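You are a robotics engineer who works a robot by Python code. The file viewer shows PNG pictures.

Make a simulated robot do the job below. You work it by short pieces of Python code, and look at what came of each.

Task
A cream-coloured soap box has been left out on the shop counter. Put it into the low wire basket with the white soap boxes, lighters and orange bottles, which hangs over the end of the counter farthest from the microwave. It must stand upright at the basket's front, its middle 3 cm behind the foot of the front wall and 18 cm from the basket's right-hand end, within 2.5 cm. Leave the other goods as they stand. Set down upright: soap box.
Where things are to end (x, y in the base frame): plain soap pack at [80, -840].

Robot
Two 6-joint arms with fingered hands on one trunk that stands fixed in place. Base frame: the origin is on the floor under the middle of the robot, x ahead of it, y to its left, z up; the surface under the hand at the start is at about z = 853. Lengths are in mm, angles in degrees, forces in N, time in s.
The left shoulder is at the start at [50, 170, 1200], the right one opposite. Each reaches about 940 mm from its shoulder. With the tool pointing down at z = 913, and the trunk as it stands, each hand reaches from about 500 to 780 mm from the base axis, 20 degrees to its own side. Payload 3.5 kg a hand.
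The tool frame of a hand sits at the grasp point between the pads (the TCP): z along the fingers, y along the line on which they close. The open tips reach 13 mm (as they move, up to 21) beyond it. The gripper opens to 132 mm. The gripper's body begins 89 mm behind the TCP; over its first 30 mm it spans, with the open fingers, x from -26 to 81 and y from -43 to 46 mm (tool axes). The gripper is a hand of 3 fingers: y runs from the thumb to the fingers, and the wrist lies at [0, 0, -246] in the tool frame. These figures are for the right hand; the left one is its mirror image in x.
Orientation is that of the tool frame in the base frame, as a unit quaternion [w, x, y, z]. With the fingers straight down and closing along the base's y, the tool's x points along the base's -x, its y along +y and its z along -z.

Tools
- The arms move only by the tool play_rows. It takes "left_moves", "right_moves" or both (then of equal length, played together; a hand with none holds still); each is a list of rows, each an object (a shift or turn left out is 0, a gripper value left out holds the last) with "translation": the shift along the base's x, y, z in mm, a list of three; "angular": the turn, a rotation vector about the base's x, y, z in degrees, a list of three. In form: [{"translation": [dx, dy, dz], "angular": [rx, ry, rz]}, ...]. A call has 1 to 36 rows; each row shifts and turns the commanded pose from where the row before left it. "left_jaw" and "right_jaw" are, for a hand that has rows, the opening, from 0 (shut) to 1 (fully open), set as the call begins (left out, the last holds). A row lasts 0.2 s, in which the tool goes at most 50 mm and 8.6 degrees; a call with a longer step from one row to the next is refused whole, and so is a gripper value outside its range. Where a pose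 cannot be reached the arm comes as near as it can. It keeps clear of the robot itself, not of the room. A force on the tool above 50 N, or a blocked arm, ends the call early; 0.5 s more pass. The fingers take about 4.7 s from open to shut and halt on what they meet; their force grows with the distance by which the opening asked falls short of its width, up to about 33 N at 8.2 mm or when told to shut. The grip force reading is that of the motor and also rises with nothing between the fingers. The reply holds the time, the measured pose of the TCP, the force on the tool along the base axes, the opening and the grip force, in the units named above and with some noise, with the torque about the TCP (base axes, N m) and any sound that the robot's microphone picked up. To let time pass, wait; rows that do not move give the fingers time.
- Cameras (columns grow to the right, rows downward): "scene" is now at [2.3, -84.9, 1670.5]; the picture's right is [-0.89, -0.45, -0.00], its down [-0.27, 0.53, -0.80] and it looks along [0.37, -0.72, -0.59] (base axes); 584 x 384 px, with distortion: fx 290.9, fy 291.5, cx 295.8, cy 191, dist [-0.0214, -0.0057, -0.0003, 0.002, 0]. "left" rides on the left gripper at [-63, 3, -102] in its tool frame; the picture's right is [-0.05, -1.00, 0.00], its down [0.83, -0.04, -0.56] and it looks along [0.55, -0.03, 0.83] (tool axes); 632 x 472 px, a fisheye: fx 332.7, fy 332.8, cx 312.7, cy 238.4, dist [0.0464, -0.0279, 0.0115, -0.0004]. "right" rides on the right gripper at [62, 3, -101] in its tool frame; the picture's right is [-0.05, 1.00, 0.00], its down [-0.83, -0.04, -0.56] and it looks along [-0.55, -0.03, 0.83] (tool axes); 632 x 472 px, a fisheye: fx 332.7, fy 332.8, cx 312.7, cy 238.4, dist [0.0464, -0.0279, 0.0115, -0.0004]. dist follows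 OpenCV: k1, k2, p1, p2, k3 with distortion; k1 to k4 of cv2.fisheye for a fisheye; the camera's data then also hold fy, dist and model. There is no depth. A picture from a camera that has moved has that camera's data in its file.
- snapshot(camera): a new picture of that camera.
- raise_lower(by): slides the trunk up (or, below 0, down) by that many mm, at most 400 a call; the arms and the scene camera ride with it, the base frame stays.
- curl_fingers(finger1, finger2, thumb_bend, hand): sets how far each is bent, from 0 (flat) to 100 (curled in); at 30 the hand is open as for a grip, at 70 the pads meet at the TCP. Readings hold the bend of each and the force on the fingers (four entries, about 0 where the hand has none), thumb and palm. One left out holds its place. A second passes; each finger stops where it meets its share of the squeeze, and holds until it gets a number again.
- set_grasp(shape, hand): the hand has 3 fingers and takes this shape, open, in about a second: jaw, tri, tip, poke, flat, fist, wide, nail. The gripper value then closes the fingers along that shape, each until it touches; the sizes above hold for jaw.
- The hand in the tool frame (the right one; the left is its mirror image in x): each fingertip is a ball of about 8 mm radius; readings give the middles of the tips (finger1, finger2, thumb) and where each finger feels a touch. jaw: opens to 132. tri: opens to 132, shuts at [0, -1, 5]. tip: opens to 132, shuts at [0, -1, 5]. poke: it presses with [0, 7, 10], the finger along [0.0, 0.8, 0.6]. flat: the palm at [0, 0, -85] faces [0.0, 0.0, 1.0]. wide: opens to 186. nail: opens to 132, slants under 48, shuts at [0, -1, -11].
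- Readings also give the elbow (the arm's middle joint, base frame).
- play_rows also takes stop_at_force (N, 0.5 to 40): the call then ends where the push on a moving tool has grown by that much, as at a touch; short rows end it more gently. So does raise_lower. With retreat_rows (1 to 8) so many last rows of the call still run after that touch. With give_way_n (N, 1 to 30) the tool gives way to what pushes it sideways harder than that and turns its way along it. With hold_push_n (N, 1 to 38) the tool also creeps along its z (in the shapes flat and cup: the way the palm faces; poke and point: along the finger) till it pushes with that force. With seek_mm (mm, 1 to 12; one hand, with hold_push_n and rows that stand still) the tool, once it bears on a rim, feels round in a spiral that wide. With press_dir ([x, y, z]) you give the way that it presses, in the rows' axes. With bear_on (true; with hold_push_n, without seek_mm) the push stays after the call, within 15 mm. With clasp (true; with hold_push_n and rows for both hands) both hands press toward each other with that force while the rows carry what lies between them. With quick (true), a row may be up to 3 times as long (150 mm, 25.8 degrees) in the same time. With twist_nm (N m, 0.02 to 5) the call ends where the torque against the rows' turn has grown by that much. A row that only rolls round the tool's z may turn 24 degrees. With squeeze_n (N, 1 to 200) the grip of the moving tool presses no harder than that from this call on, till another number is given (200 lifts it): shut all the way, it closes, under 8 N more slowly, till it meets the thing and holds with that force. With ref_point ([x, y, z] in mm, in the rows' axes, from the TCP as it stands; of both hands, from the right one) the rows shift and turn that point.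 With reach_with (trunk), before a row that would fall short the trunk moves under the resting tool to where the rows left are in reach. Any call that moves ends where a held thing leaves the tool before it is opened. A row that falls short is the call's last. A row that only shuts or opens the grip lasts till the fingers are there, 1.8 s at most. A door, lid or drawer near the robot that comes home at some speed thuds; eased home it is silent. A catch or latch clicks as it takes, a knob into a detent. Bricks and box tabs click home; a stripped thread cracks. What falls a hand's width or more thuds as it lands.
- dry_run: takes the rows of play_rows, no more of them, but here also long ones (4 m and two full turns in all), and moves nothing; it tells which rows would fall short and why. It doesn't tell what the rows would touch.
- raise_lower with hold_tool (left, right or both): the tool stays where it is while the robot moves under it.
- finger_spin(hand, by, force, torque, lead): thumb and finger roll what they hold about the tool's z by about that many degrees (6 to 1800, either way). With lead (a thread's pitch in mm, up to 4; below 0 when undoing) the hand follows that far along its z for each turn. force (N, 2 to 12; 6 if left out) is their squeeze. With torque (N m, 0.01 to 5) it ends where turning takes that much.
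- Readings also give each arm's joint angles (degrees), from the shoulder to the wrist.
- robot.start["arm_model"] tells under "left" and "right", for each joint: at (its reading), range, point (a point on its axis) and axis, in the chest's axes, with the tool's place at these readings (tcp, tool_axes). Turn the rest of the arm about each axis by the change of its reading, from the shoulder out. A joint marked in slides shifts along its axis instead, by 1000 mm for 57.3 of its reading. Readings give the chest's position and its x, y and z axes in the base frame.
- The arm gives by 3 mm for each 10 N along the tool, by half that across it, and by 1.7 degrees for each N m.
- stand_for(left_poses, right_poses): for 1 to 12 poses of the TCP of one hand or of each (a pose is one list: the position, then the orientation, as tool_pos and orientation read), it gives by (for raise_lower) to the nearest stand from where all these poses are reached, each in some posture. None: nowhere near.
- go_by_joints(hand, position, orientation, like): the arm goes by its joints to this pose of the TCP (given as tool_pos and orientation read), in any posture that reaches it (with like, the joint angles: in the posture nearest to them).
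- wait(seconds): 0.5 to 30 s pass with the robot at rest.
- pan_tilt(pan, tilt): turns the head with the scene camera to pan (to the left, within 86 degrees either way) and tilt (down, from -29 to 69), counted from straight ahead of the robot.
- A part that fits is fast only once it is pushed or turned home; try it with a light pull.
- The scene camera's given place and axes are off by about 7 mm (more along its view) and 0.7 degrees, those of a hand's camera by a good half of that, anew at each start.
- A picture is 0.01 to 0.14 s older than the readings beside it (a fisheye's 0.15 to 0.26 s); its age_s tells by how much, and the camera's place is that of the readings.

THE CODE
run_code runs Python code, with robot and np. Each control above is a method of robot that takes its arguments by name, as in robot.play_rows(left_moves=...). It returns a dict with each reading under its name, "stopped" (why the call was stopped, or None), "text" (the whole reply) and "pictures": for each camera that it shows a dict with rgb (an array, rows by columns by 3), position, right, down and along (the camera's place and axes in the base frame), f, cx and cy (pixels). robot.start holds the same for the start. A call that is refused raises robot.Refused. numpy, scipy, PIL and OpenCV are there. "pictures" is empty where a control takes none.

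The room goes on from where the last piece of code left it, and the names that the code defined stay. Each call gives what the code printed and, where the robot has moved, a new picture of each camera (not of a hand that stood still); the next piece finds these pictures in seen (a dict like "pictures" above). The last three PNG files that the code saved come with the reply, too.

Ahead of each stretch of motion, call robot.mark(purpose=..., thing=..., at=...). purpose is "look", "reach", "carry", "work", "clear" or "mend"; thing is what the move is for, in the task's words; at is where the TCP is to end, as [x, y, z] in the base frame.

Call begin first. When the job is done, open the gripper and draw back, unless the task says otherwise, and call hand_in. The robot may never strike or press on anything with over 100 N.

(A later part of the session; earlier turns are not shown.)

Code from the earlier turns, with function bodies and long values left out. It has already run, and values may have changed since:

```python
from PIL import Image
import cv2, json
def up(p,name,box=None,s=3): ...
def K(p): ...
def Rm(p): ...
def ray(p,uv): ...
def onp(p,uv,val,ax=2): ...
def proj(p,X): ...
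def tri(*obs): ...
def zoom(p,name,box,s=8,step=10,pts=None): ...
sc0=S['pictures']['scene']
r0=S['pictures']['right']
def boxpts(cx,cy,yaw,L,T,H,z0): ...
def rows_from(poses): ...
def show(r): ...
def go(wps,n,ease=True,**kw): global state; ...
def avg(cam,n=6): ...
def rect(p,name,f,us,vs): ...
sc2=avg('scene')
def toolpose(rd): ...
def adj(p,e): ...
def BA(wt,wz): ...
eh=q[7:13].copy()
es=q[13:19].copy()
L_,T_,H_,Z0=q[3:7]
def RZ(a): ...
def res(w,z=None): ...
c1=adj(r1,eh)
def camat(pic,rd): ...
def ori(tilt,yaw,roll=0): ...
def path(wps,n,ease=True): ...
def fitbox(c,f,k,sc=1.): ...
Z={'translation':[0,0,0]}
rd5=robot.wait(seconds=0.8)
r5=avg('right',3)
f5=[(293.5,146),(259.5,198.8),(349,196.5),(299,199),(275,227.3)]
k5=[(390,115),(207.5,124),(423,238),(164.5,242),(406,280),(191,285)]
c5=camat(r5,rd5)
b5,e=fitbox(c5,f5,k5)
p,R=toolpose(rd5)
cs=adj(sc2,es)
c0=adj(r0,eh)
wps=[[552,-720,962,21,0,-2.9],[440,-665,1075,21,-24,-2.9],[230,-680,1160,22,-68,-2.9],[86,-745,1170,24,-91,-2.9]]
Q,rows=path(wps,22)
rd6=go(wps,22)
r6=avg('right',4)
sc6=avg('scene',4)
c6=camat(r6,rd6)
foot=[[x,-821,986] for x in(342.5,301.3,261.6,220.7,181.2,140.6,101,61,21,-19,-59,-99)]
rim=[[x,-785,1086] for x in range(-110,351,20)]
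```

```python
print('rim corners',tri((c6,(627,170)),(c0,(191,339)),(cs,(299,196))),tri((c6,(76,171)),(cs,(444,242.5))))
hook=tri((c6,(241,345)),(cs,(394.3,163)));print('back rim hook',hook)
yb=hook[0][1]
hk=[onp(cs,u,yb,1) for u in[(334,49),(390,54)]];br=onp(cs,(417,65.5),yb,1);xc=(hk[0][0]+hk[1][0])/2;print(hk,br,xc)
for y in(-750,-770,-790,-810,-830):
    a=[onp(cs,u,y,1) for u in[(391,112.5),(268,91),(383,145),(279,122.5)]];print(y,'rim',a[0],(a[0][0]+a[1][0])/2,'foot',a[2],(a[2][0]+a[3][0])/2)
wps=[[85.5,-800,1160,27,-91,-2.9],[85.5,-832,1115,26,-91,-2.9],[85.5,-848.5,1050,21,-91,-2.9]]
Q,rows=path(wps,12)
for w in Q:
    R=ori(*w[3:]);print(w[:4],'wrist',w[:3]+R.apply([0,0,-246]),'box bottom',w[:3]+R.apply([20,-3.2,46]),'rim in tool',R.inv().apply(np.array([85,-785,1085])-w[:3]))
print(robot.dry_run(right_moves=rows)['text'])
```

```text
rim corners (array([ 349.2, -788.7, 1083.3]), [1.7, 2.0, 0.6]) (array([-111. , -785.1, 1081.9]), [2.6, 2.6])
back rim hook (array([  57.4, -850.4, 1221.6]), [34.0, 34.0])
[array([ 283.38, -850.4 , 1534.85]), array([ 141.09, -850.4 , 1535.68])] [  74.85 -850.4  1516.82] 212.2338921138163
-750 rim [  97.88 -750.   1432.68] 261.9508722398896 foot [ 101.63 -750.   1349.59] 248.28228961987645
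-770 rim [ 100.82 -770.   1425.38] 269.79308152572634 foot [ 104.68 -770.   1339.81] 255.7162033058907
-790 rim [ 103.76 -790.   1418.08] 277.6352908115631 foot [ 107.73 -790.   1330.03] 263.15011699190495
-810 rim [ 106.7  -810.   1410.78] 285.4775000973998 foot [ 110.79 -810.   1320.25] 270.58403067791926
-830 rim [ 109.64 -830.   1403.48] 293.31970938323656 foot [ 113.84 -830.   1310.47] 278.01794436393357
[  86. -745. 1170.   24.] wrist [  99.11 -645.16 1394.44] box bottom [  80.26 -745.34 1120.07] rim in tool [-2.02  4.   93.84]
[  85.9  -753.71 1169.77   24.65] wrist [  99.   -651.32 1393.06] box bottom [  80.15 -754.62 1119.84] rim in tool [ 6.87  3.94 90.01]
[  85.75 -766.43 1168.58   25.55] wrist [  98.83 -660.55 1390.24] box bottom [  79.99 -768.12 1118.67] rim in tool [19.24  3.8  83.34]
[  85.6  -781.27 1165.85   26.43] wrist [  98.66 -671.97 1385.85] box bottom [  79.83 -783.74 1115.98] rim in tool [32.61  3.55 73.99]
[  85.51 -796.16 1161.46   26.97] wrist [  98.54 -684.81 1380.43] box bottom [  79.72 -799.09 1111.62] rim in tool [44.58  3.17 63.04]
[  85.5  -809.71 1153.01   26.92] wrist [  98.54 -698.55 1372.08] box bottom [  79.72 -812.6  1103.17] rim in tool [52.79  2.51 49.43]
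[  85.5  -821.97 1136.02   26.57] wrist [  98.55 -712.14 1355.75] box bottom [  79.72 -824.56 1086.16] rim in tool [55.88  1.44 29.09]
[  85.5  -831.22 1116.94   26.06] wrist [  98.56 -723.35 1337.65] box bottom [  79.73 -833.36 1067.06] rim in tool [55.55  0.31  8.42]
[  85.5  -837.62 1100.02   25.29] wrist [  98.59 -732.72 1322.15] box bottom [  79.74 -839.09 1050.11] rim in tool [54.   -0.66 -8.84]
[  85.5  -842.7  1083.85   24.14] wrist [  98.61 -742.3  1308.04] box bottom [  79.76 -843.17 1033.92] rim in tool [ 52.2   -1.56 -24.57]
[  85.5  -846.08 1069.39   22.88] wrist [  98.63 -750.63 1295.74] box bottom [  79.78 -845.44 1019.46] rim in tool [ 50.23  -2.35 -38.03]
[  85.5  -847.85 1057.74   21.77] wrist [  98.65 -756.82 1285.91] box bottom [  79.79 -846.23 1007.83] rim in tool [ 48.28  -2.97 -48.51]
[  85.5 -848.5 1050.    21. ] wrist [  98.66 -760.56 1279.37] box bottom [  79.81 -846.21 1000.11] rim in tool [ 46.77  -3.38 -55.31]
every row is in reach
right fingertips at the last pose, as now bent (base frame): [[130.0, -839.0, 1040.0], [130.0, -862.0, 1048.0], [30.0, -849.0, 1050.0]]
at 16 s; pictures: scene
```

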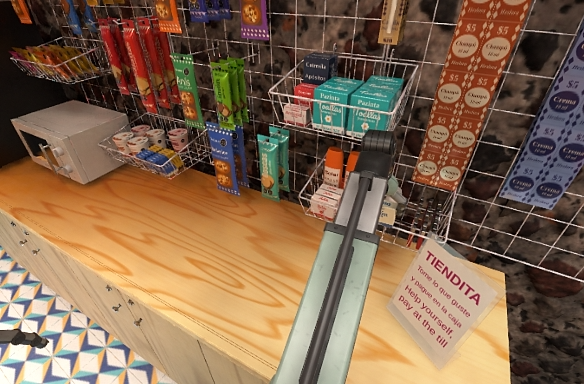

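```python
robot.mark(purpose='carry',thing='cream-coloured soap box',at=[85.5,-848.5,1036])
rd7=go(wps,12)
if rd7['stopped'] is None and np.linalg.norm(np.array(rd7['right_wrist_force'])-[0,0,-1])<2 and rd7['right_grip_force']>8:
    rd8=go([[85.5,-848.5,1026,21,-91,-2.9]],12,ease=False,stop_at_force=2);print(rd8['text'][:300])
r8=avg('right',4);up(r8,'a.png',None,3)
```

```text
stopped None {'clock': 18.6, 'right_tool_pos': [85.4, -847.8, 1049.4], 'right_orientation': [0.111, 0.699, 0.691, -0.147], 'right_wrist_force': [-0.1, 0.4, -2.4], 'right_ft_torque': [-0.03, -0.01, 0.01], 'right_opening': 77.2, 'right_grip_force': 13.9, 'right_shape': 'jaw', 'right_bend': [48.0, 48.0, 45.0], 'right_finger forces': [7.8, 7.2, 0.0, 0.0, 15.2, 0.1], 'right_fingertips': [[12.3, 43.7, 4.4], [-11.8, 44.3, 5.2], [-0.7, -55.9, 3.3]], 'right_touch': [[11.8, 38.8, 4.9], [-8.5, 39.7, 4.0], [0.1, -49.0, -17.0]], 'right_joint angles': [85.3, 97.8, 0.0, 10.1, -4.8, -77.2, -84.3], 'right_elbow': [89.7, -657.9, 1268.3], 'chest position': [-1.3, -1.5, 1198.7]}
stopped stopped in row 7 (right hand): the force on the tool changed by as much as was asked; the commanded pose now lies on the row's line, as far along as the tool got {'clock': 20.5, 'right_tool_pos': [85.7, -848.3, 1043.0], 'right_orientation': [0.111, 0.699, 0.691, -0.145], 'right_wrist_force': [-0.2, 0.4, -0.9], 'right_ft_torque': [-0.03, -0.01, 0.02], 'right_opening': 77.1, 'right_grip_force': 14.7, 'right_shape': 'jaw', 'right_bend': [48.0, 49.0, 44.0], 'right_finger forces': [8.2, 7.8, 0.0, 0.0, 16.1, 0.0], 'right_fingertips': [[12.3, 43.7, 4.4], [-11.7, 42.8, 5.4], [-0.7, -55.9, 3.3]], 'right_touch': [[12.1, 39.3, 5.4], [-8.7, 37.4, 4.1], [-0.2, -49.2, -17.0]], 'right_joint angles': [85.2, 97.1, 0.0, 10.0, -4.8, -76.4, -84.2], 'right_elbow':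 [91.6, -663.5, 1259.9], 'chest position': [-1.3, -1.4, 1198.6]}
clock: 20.5
left_tool_pos: [531.9, -24.2, 1138.2]
left_orientation: [0.0, -0.001, 1.0, 0.001]
left_wrist_force: [-0.3, 0.7, 0.7]
left_ft_torque: [0.0, -0.04, -0.02]
left_opening: 132.1
left_grip_force: 0.0
left_shape: jaw
left_bend: [30.0, 30.0, 30.0]
left_finger forces: [0.0, 0.0, 0.1, 0.0, 0.0, 0.
right [  94.  -752.1 1113.6] [0. 0. 0.] [0. 0. 0.]
at 21 s; pictures: scene, right, a.png
```

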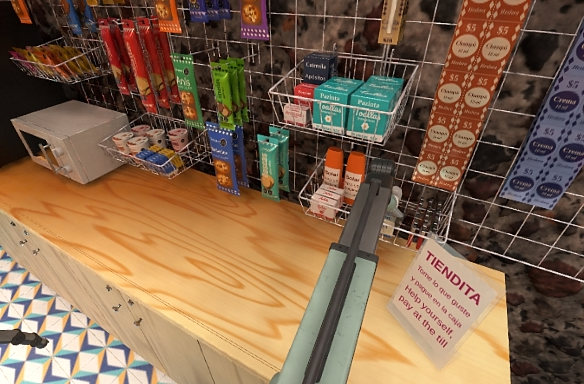

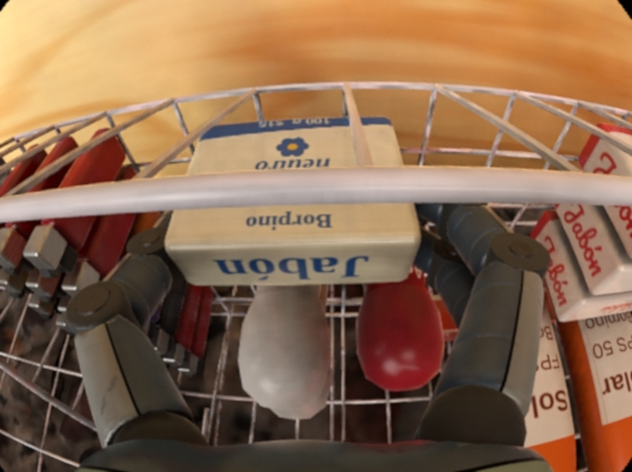

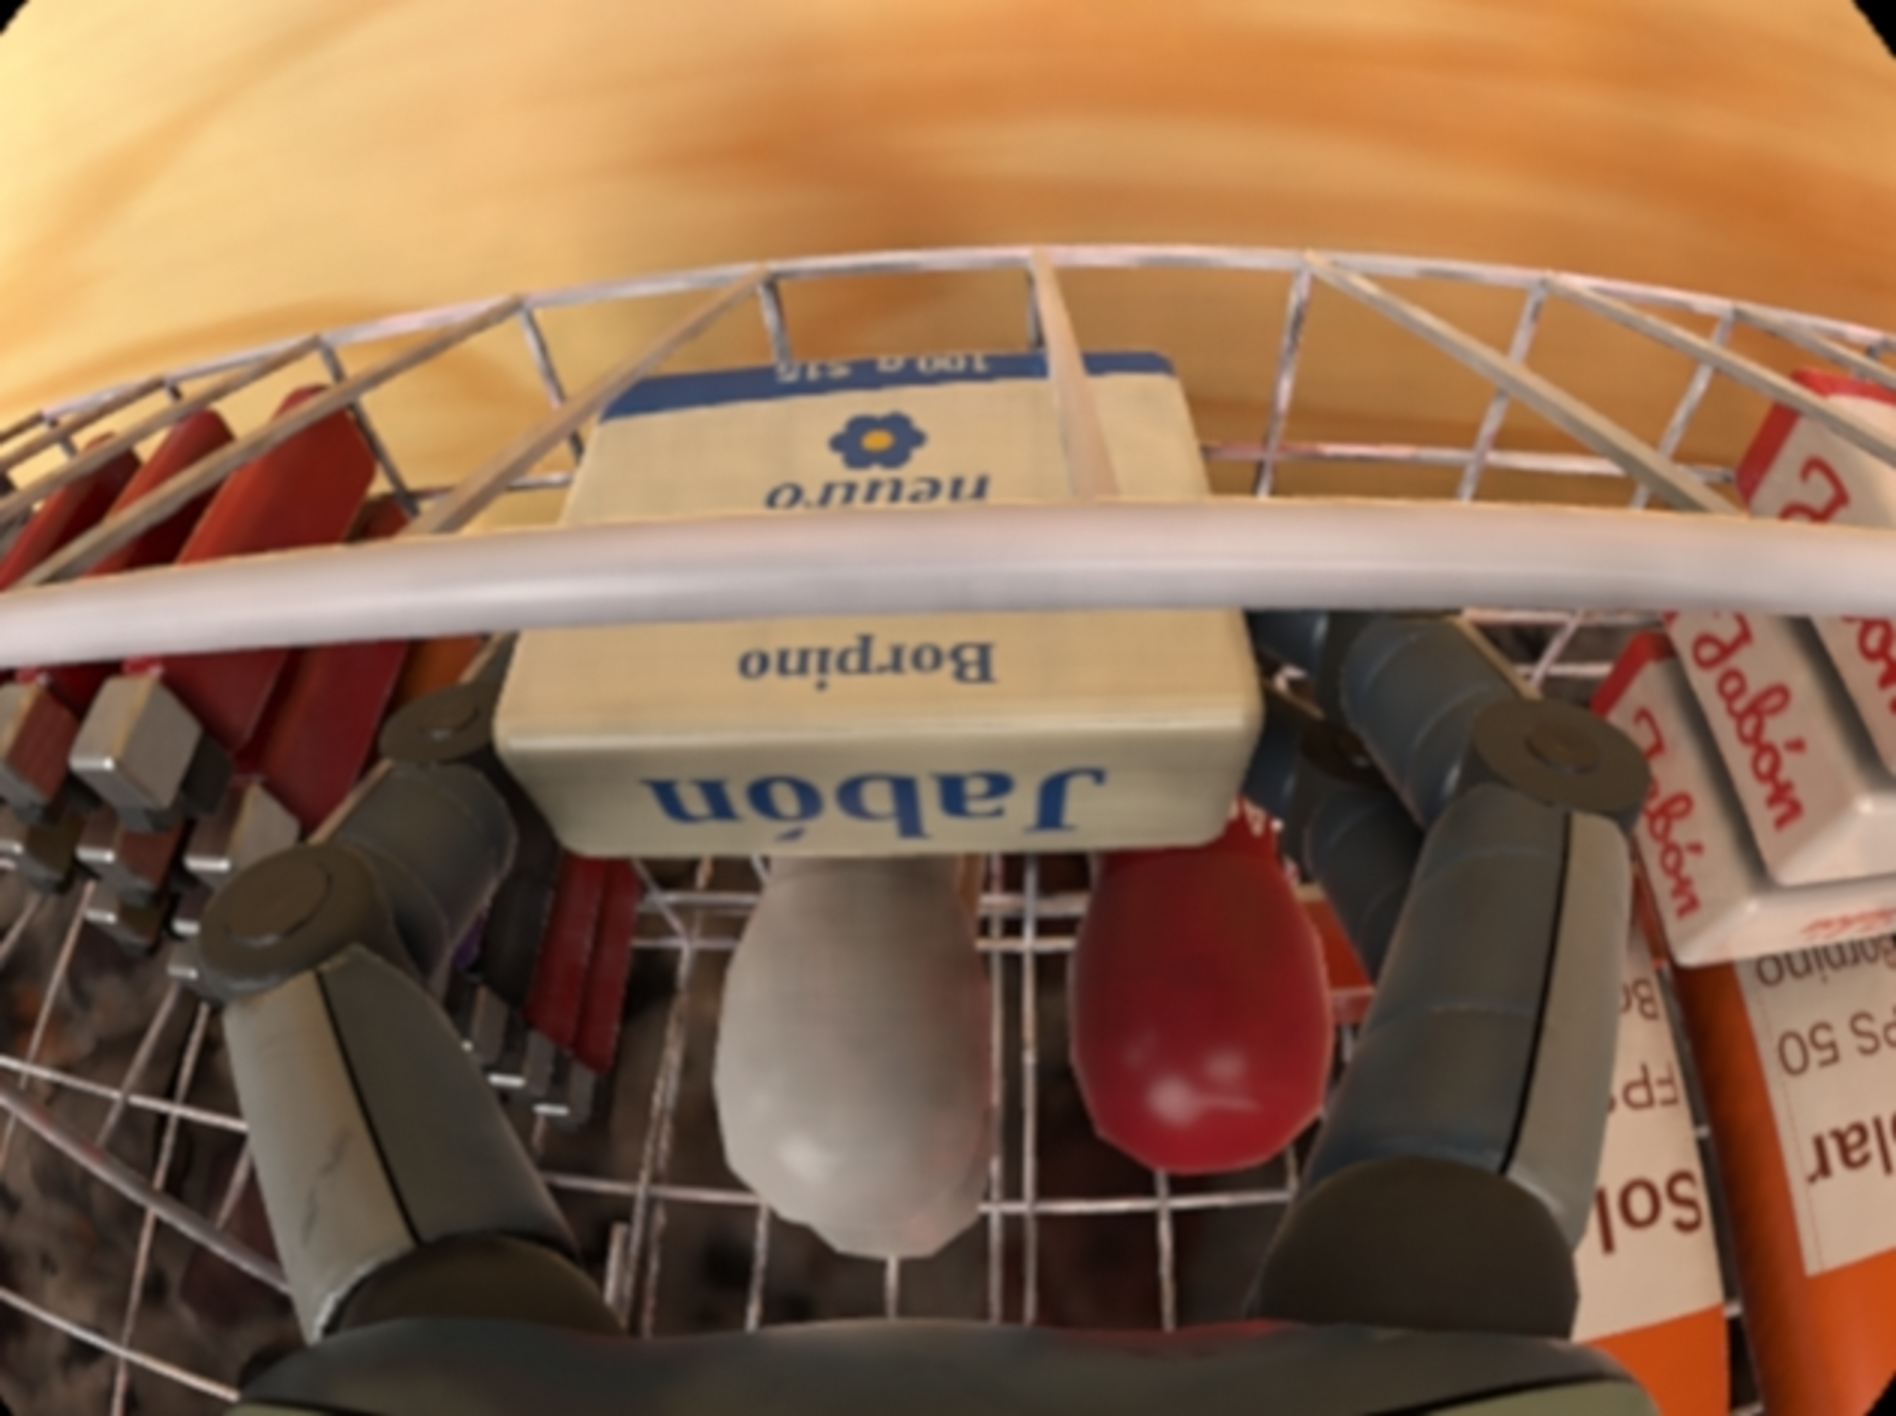

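```python
rd8=robot.wait(seconds=0.6);show(rd8)
c8=camat(r8,rd8)
for a,b in[((177,118),(56,126.5)),((213.5,113.5),(106.5,112.5)),((253,110.5),(172.5,99.5)),((294.5,108),(254,89)),((337.5,107),(345,84)),((381.5,107),(435,86)),((423,108),(514,93))]:
    print(tri((c6,a),(c8,b)),tri((adj(r6,eh),a),(adj(r8,eh),b)))
p,R=toolpose(rd8);print('box bottom',p+R.apply([20,-3.2,46]))
p5,R5=toolpose(rd5);print('box up',(R*R5.inv()).apply([0,0,1]),Rm(r8)@Rm(r5).T@[0,0,1])
print('white box corner',tri((c6,(478,121)),(c8,(599,123)),(c0,(146,166.5)),(c1,(101,87.5))))
```

```text
stopped None {'clock': 21.1, 'right_tool_pos': [85.7, -848.4, 1043.0], 'right_orientation': [0.111, 0.699, 0.691, -0.145], 'right_wrist_force': [0.3, 0.1, -1.2], 'right_mean force': [0.29, 0.04, -0.59], 'right_ft_torque': [0.0, -0.04, 0.0], 'right_opening': 77.1, 'right_grip_force': 14.1, 'right_shape': 'jaw', 'right_bend': [48.0, 49.0, 44.0], 'right_finger forces': [8.3, 7.7, 0.0, 0.0, 16.1, 0.0], 'right_fingertips': [[12.3, 43.7, 4.4], [-11.7, 42.8, 5.4], [-0.7, -55.9, 3.3]], 'right_touch': [[12.3, 39.3, 5.3], [-8.7, 38.2, 4.5], [0.2, -48.6, -16.9]], 'right_joint angles': [85.2, 97.1, 0.0, 10.0, -4.8, -76.4, -84.2], 'right_elbow': [91.6, -663.5, 1259.9], 'chest position': [-1.3, -1.5, 1198.7]}
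(array([ -55. , -816.4,  992. ]), [0.1, 0.1]) (array([ -57.7, -815.6,  986.9]), [1.2, 1.2])
(array([ -15.8, -815.4,  992.5]), [0.3, 0.3]) (array([ -18.4, -815. ,  987. ]), [1.5, 1.5])
(array([  23.1, -815.4,  992.9]), [0.6, 0.6]) (array([  20.8, -815.2,  987. ]), [1.8, 1.8])
(array([  61.9, -815.6,  992.5]), [0.8, 0.8]) (array([  60.6, -813.9,  989.1]), [2.1, 2.1])
(array([ 100.7, -809. , 1003.4]), [0.6, 0.6]) (array([  98.9, -798.3, 1014.6]), [1.4, 1.4])
(array([ 138.9, -812.3,  998.4]), [0.1, 0.1]) (array([ 134.7, -804.2, 1005.5]), [0.3, 0.3])
(array([ 177.1, -813.3,  996.9]), [0.0, 0.0]) (array([ 172.7, -808.2,  999.2]), [0.6, 0.6])
box bottom [  80.28 -846.01  993.09]
box up [-0.   -0.01  1.  ] [-0.   -0.01  1.  ]
white box corner (array([ 236.4, -825.2,  995.6]), [1.2, 1.5, 2.2, 1.5])
at 21 s; pictures: scene
```

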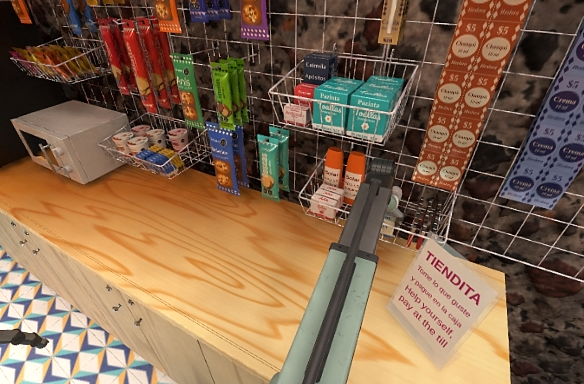

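```python
state=np.array([85.5,-848.5,1042.,21,-91,-2.9])
robot.mark(purpose='clear',thing='cream-coloured soap box',at=[85.5,-848.5,1042])
rd9=robot.play_rows(right_moves=[{'translation':[0,0,-1.0]}]+[Z]*6,right_jaw=0.83);show(rd9)
```

```text
stopped None {'clock': 23.7, 'right_tool_pos': [85.9, -847.9, 1041.4], 'right_orientation': [0.11, 0.7, 0.69, -0.147], 'right_wrist_force': [-0.6, 1.0, 1.2], 'right_mean force': [0.26, -0.18, 0.25], 'right_ft_torque': [0.03, 0.03, -0.01], 'right_opening': 109.5, 'right_grip_force': 0.1, 'right_shape': 'jaw', 'right_bend': [37.0, 37.0, 36.0], 'right_finger forces': [0.0, 0.1, 0.1, 0.0, 0.0, 0.0], 'right_fingertips': [[12.2, 62.7, 5.1], [-12.2, 63.0, 5.0], [0.2, -64.2, 3.6]], 'right_joint angles': [85.2, 97.0, 0.0, 10.1, -4.9, -76.4, -84.2], 'right_elbow': [92.8, -660.2, 1258.4], 'chest position': [-1.3, -1.4, 1198.7]}
at 24 s; pictures: scene, right
```

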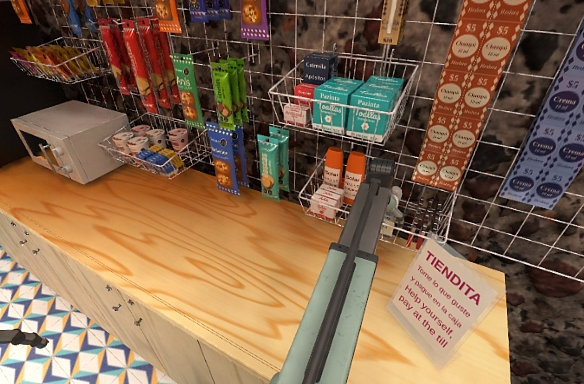

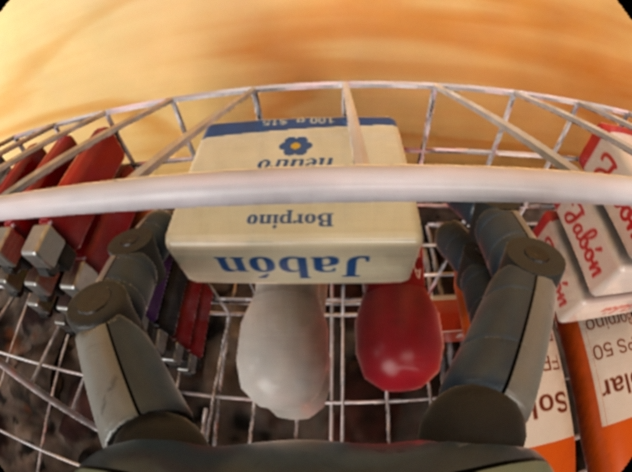

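```python
wps=[[83.5,-829,1105,26,-91,-2.9],[86,-790,1142,27,-91,-2.9],[150,-700,1160,22,-91,-1]]
Q,rows=path(wps,13);t=robot.dry_run(right_moves=rows)['text'];print(t)
if 'every row' in t:
    robot.mark(purpose='clear',thing='cream-coloured soap box',at=[150,-700,1160])
    rd10=go(wps,13)
    r10=avg('right',4);sc10=avg('scene',4);c10=camat(r10,rd10)
    P=boxpts(80.3,-846,-90,L_,T_,H_,992)
    zoom(c10,'a.png',(0,60,500,360),3,20,P);zoom(adj(sc10,es),'b.png',(280,135,470,265),8,10,P)
```

```text
every row is in reach
right fingertips at the last pose, as now bent (base frame): [[214.0, -691.0, 1148.0], [213.0, -714.0, 1157.0], [87.0, -700.0, 1156.0]]
stopped None {'clock': 26.7, 'right_tool_pos': [149.6, -701.1, 1158.4], 'right_orientation': [0.128, 0.699, 0.689, -0.143], 'right_wrist_force': [1.0, 0.0, 0.2], 'right_ft_torque': [0.02, -0.02, -0.01], 'right_opening': 109.5, 'right_grip_force': 0.0, 'right_shape': 'jaw', 'right_bend': [37.0, 37.0, 36.0], 'right_finger forces': [0.0, 0.1, 0.0, 0.1, 0.0, 0.0], 'right_fingertips': [[12.2, 62.7, 5.1], [-12.2, 63.0, 5.0], [0.2, -64.2, 3.6]], 'right_joint angles': [76.5, 112.7, 0.0, 3.9, -6.3, -91.5, -76.9], 'right_elbow': [133.2, -516.3, 1349.1], 'chest position': [-1.2, -1.2, 1198.7]}
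right [ 154.6 -603.3 1230. ] [0. 0. 0.] [0. 0. 0.]
scene [   2.2  -84.8 1670.6] [0. 0. 0.] [0. 0. 0.]
at 27 s; pictures: scene, right, a.png, b.png
```

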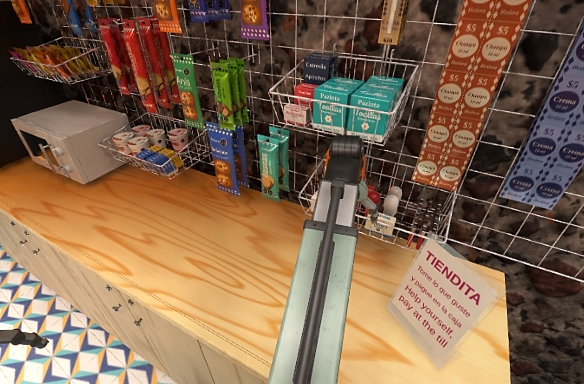

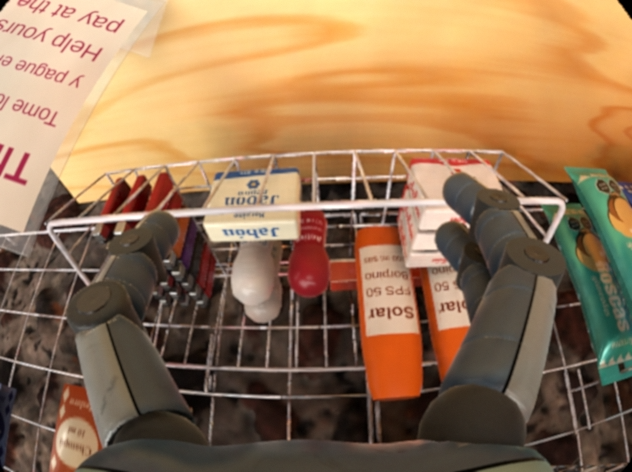

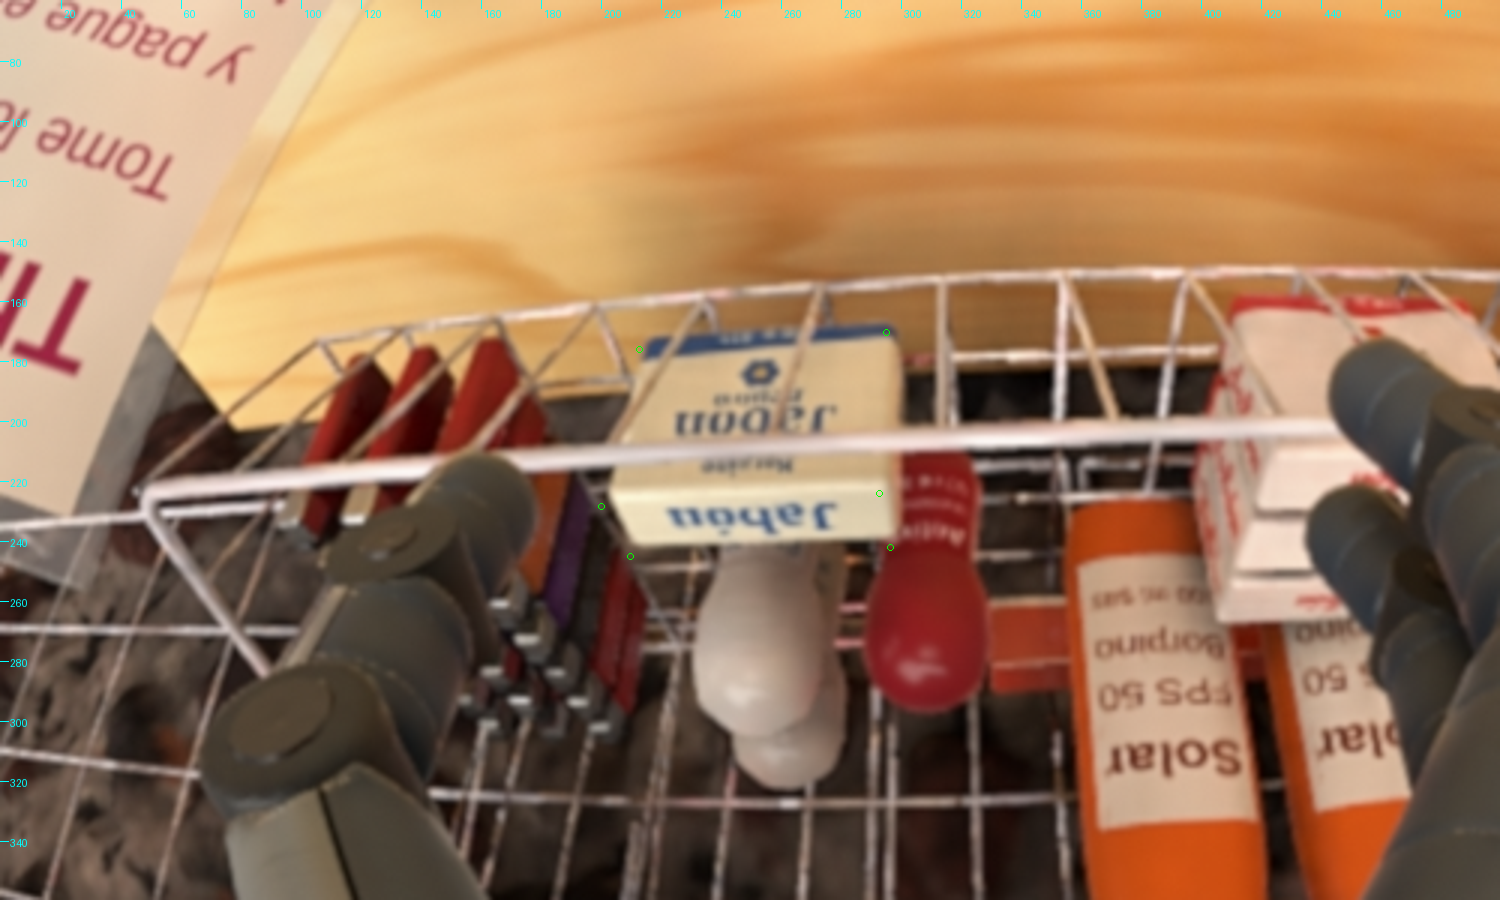

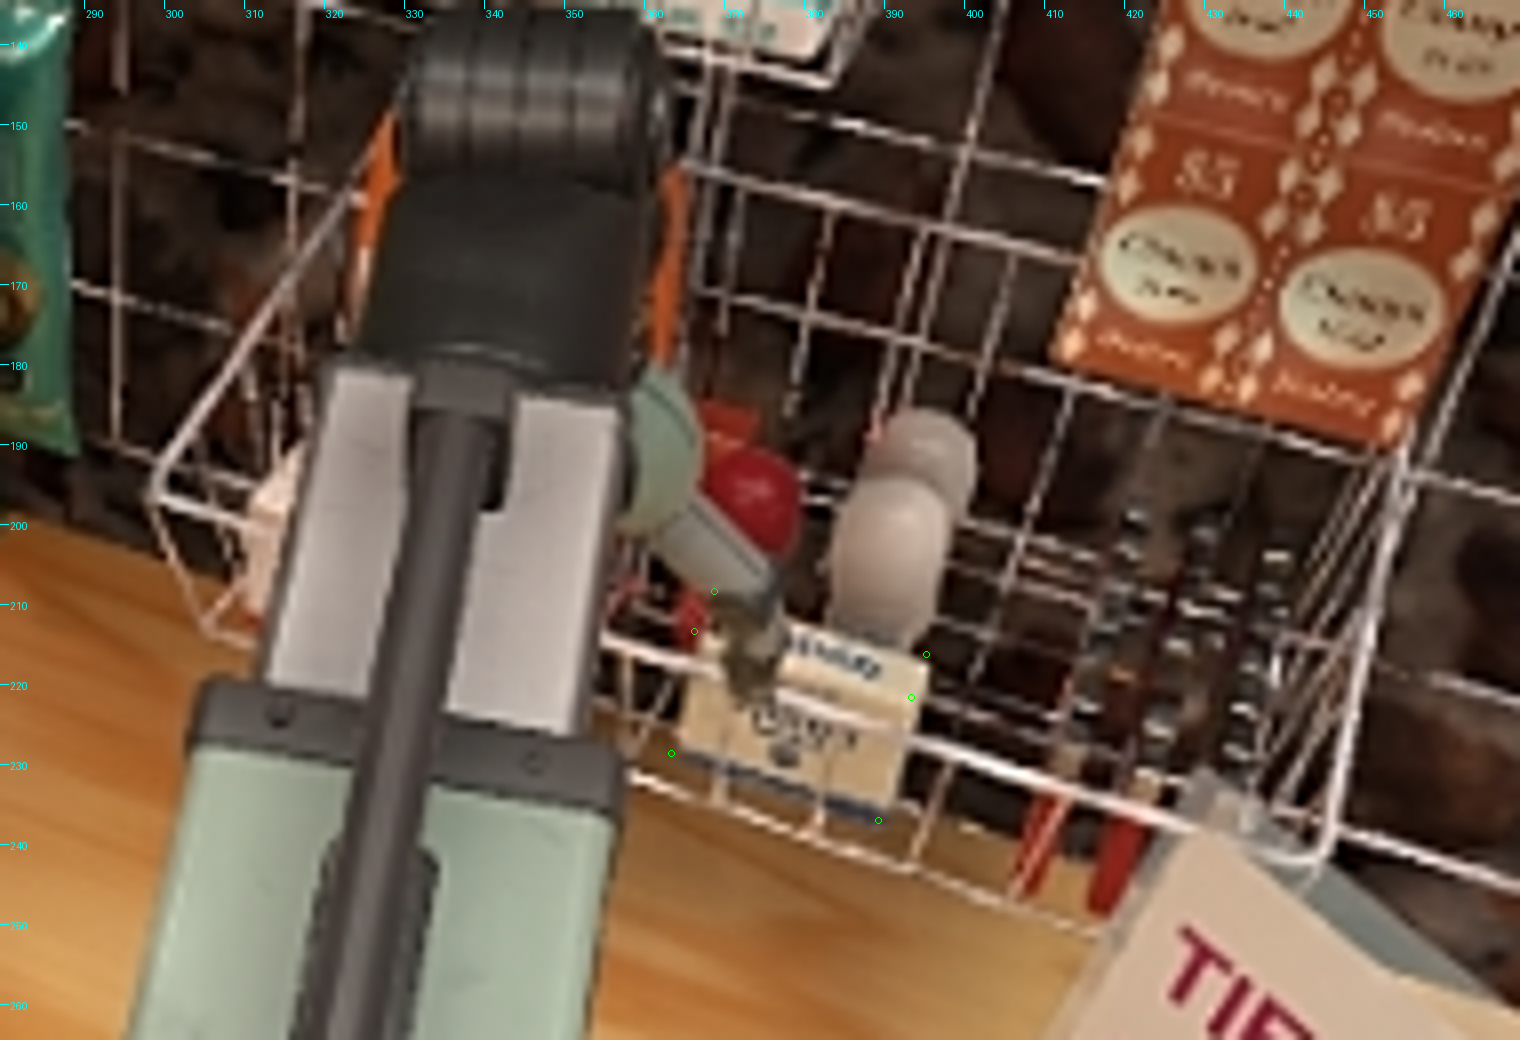

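```python
a=onp(c10,(214.5,172),992);b=onp(c10,(298,166.5),992);end=onp(c10,(106,173.5),992);ft=(onp(c10,(234,158),992)+onp(c10,(273,155),992))/2
mid=(a+b)/2+[0,-T_/2,0];print('middle',mid,'from right end',mid[0]-end[0],'behind foot',ft[1]-mid[1])
d=np.abs(cv2.GaussianBlur(sc10['rgb'],(3,3),0).astype(float)-cv2.GaussianBlur(sc0['rgb'],(3,3),0)).max(2)
Image.fromarray(np.clip(d*3,0,255).astype(np.uint8)).resize((1168,768)).save('a.png')
```

```text
middle [  83.85 -840.64  992.  ] from right end 173.65289793386154 behind foot 31.67286215785805
at 27 s; pictures: a.png
```

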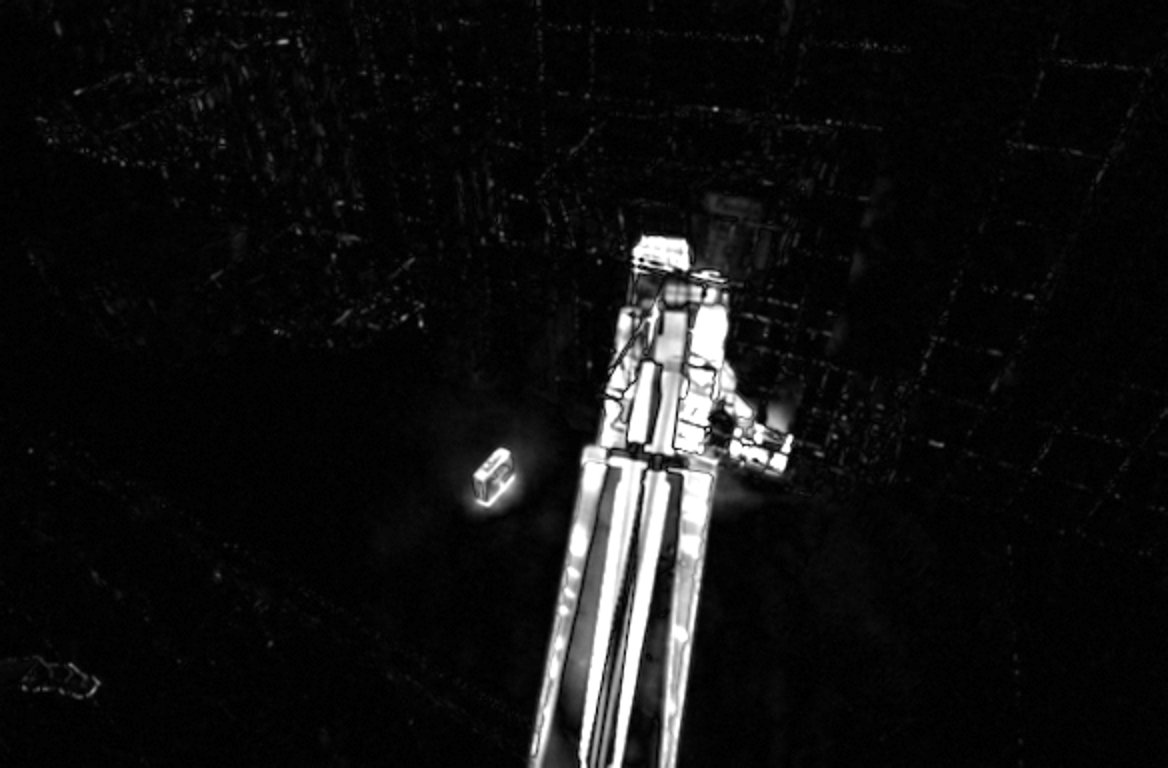

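Request:
hand_in()

```text
Handed in.
```

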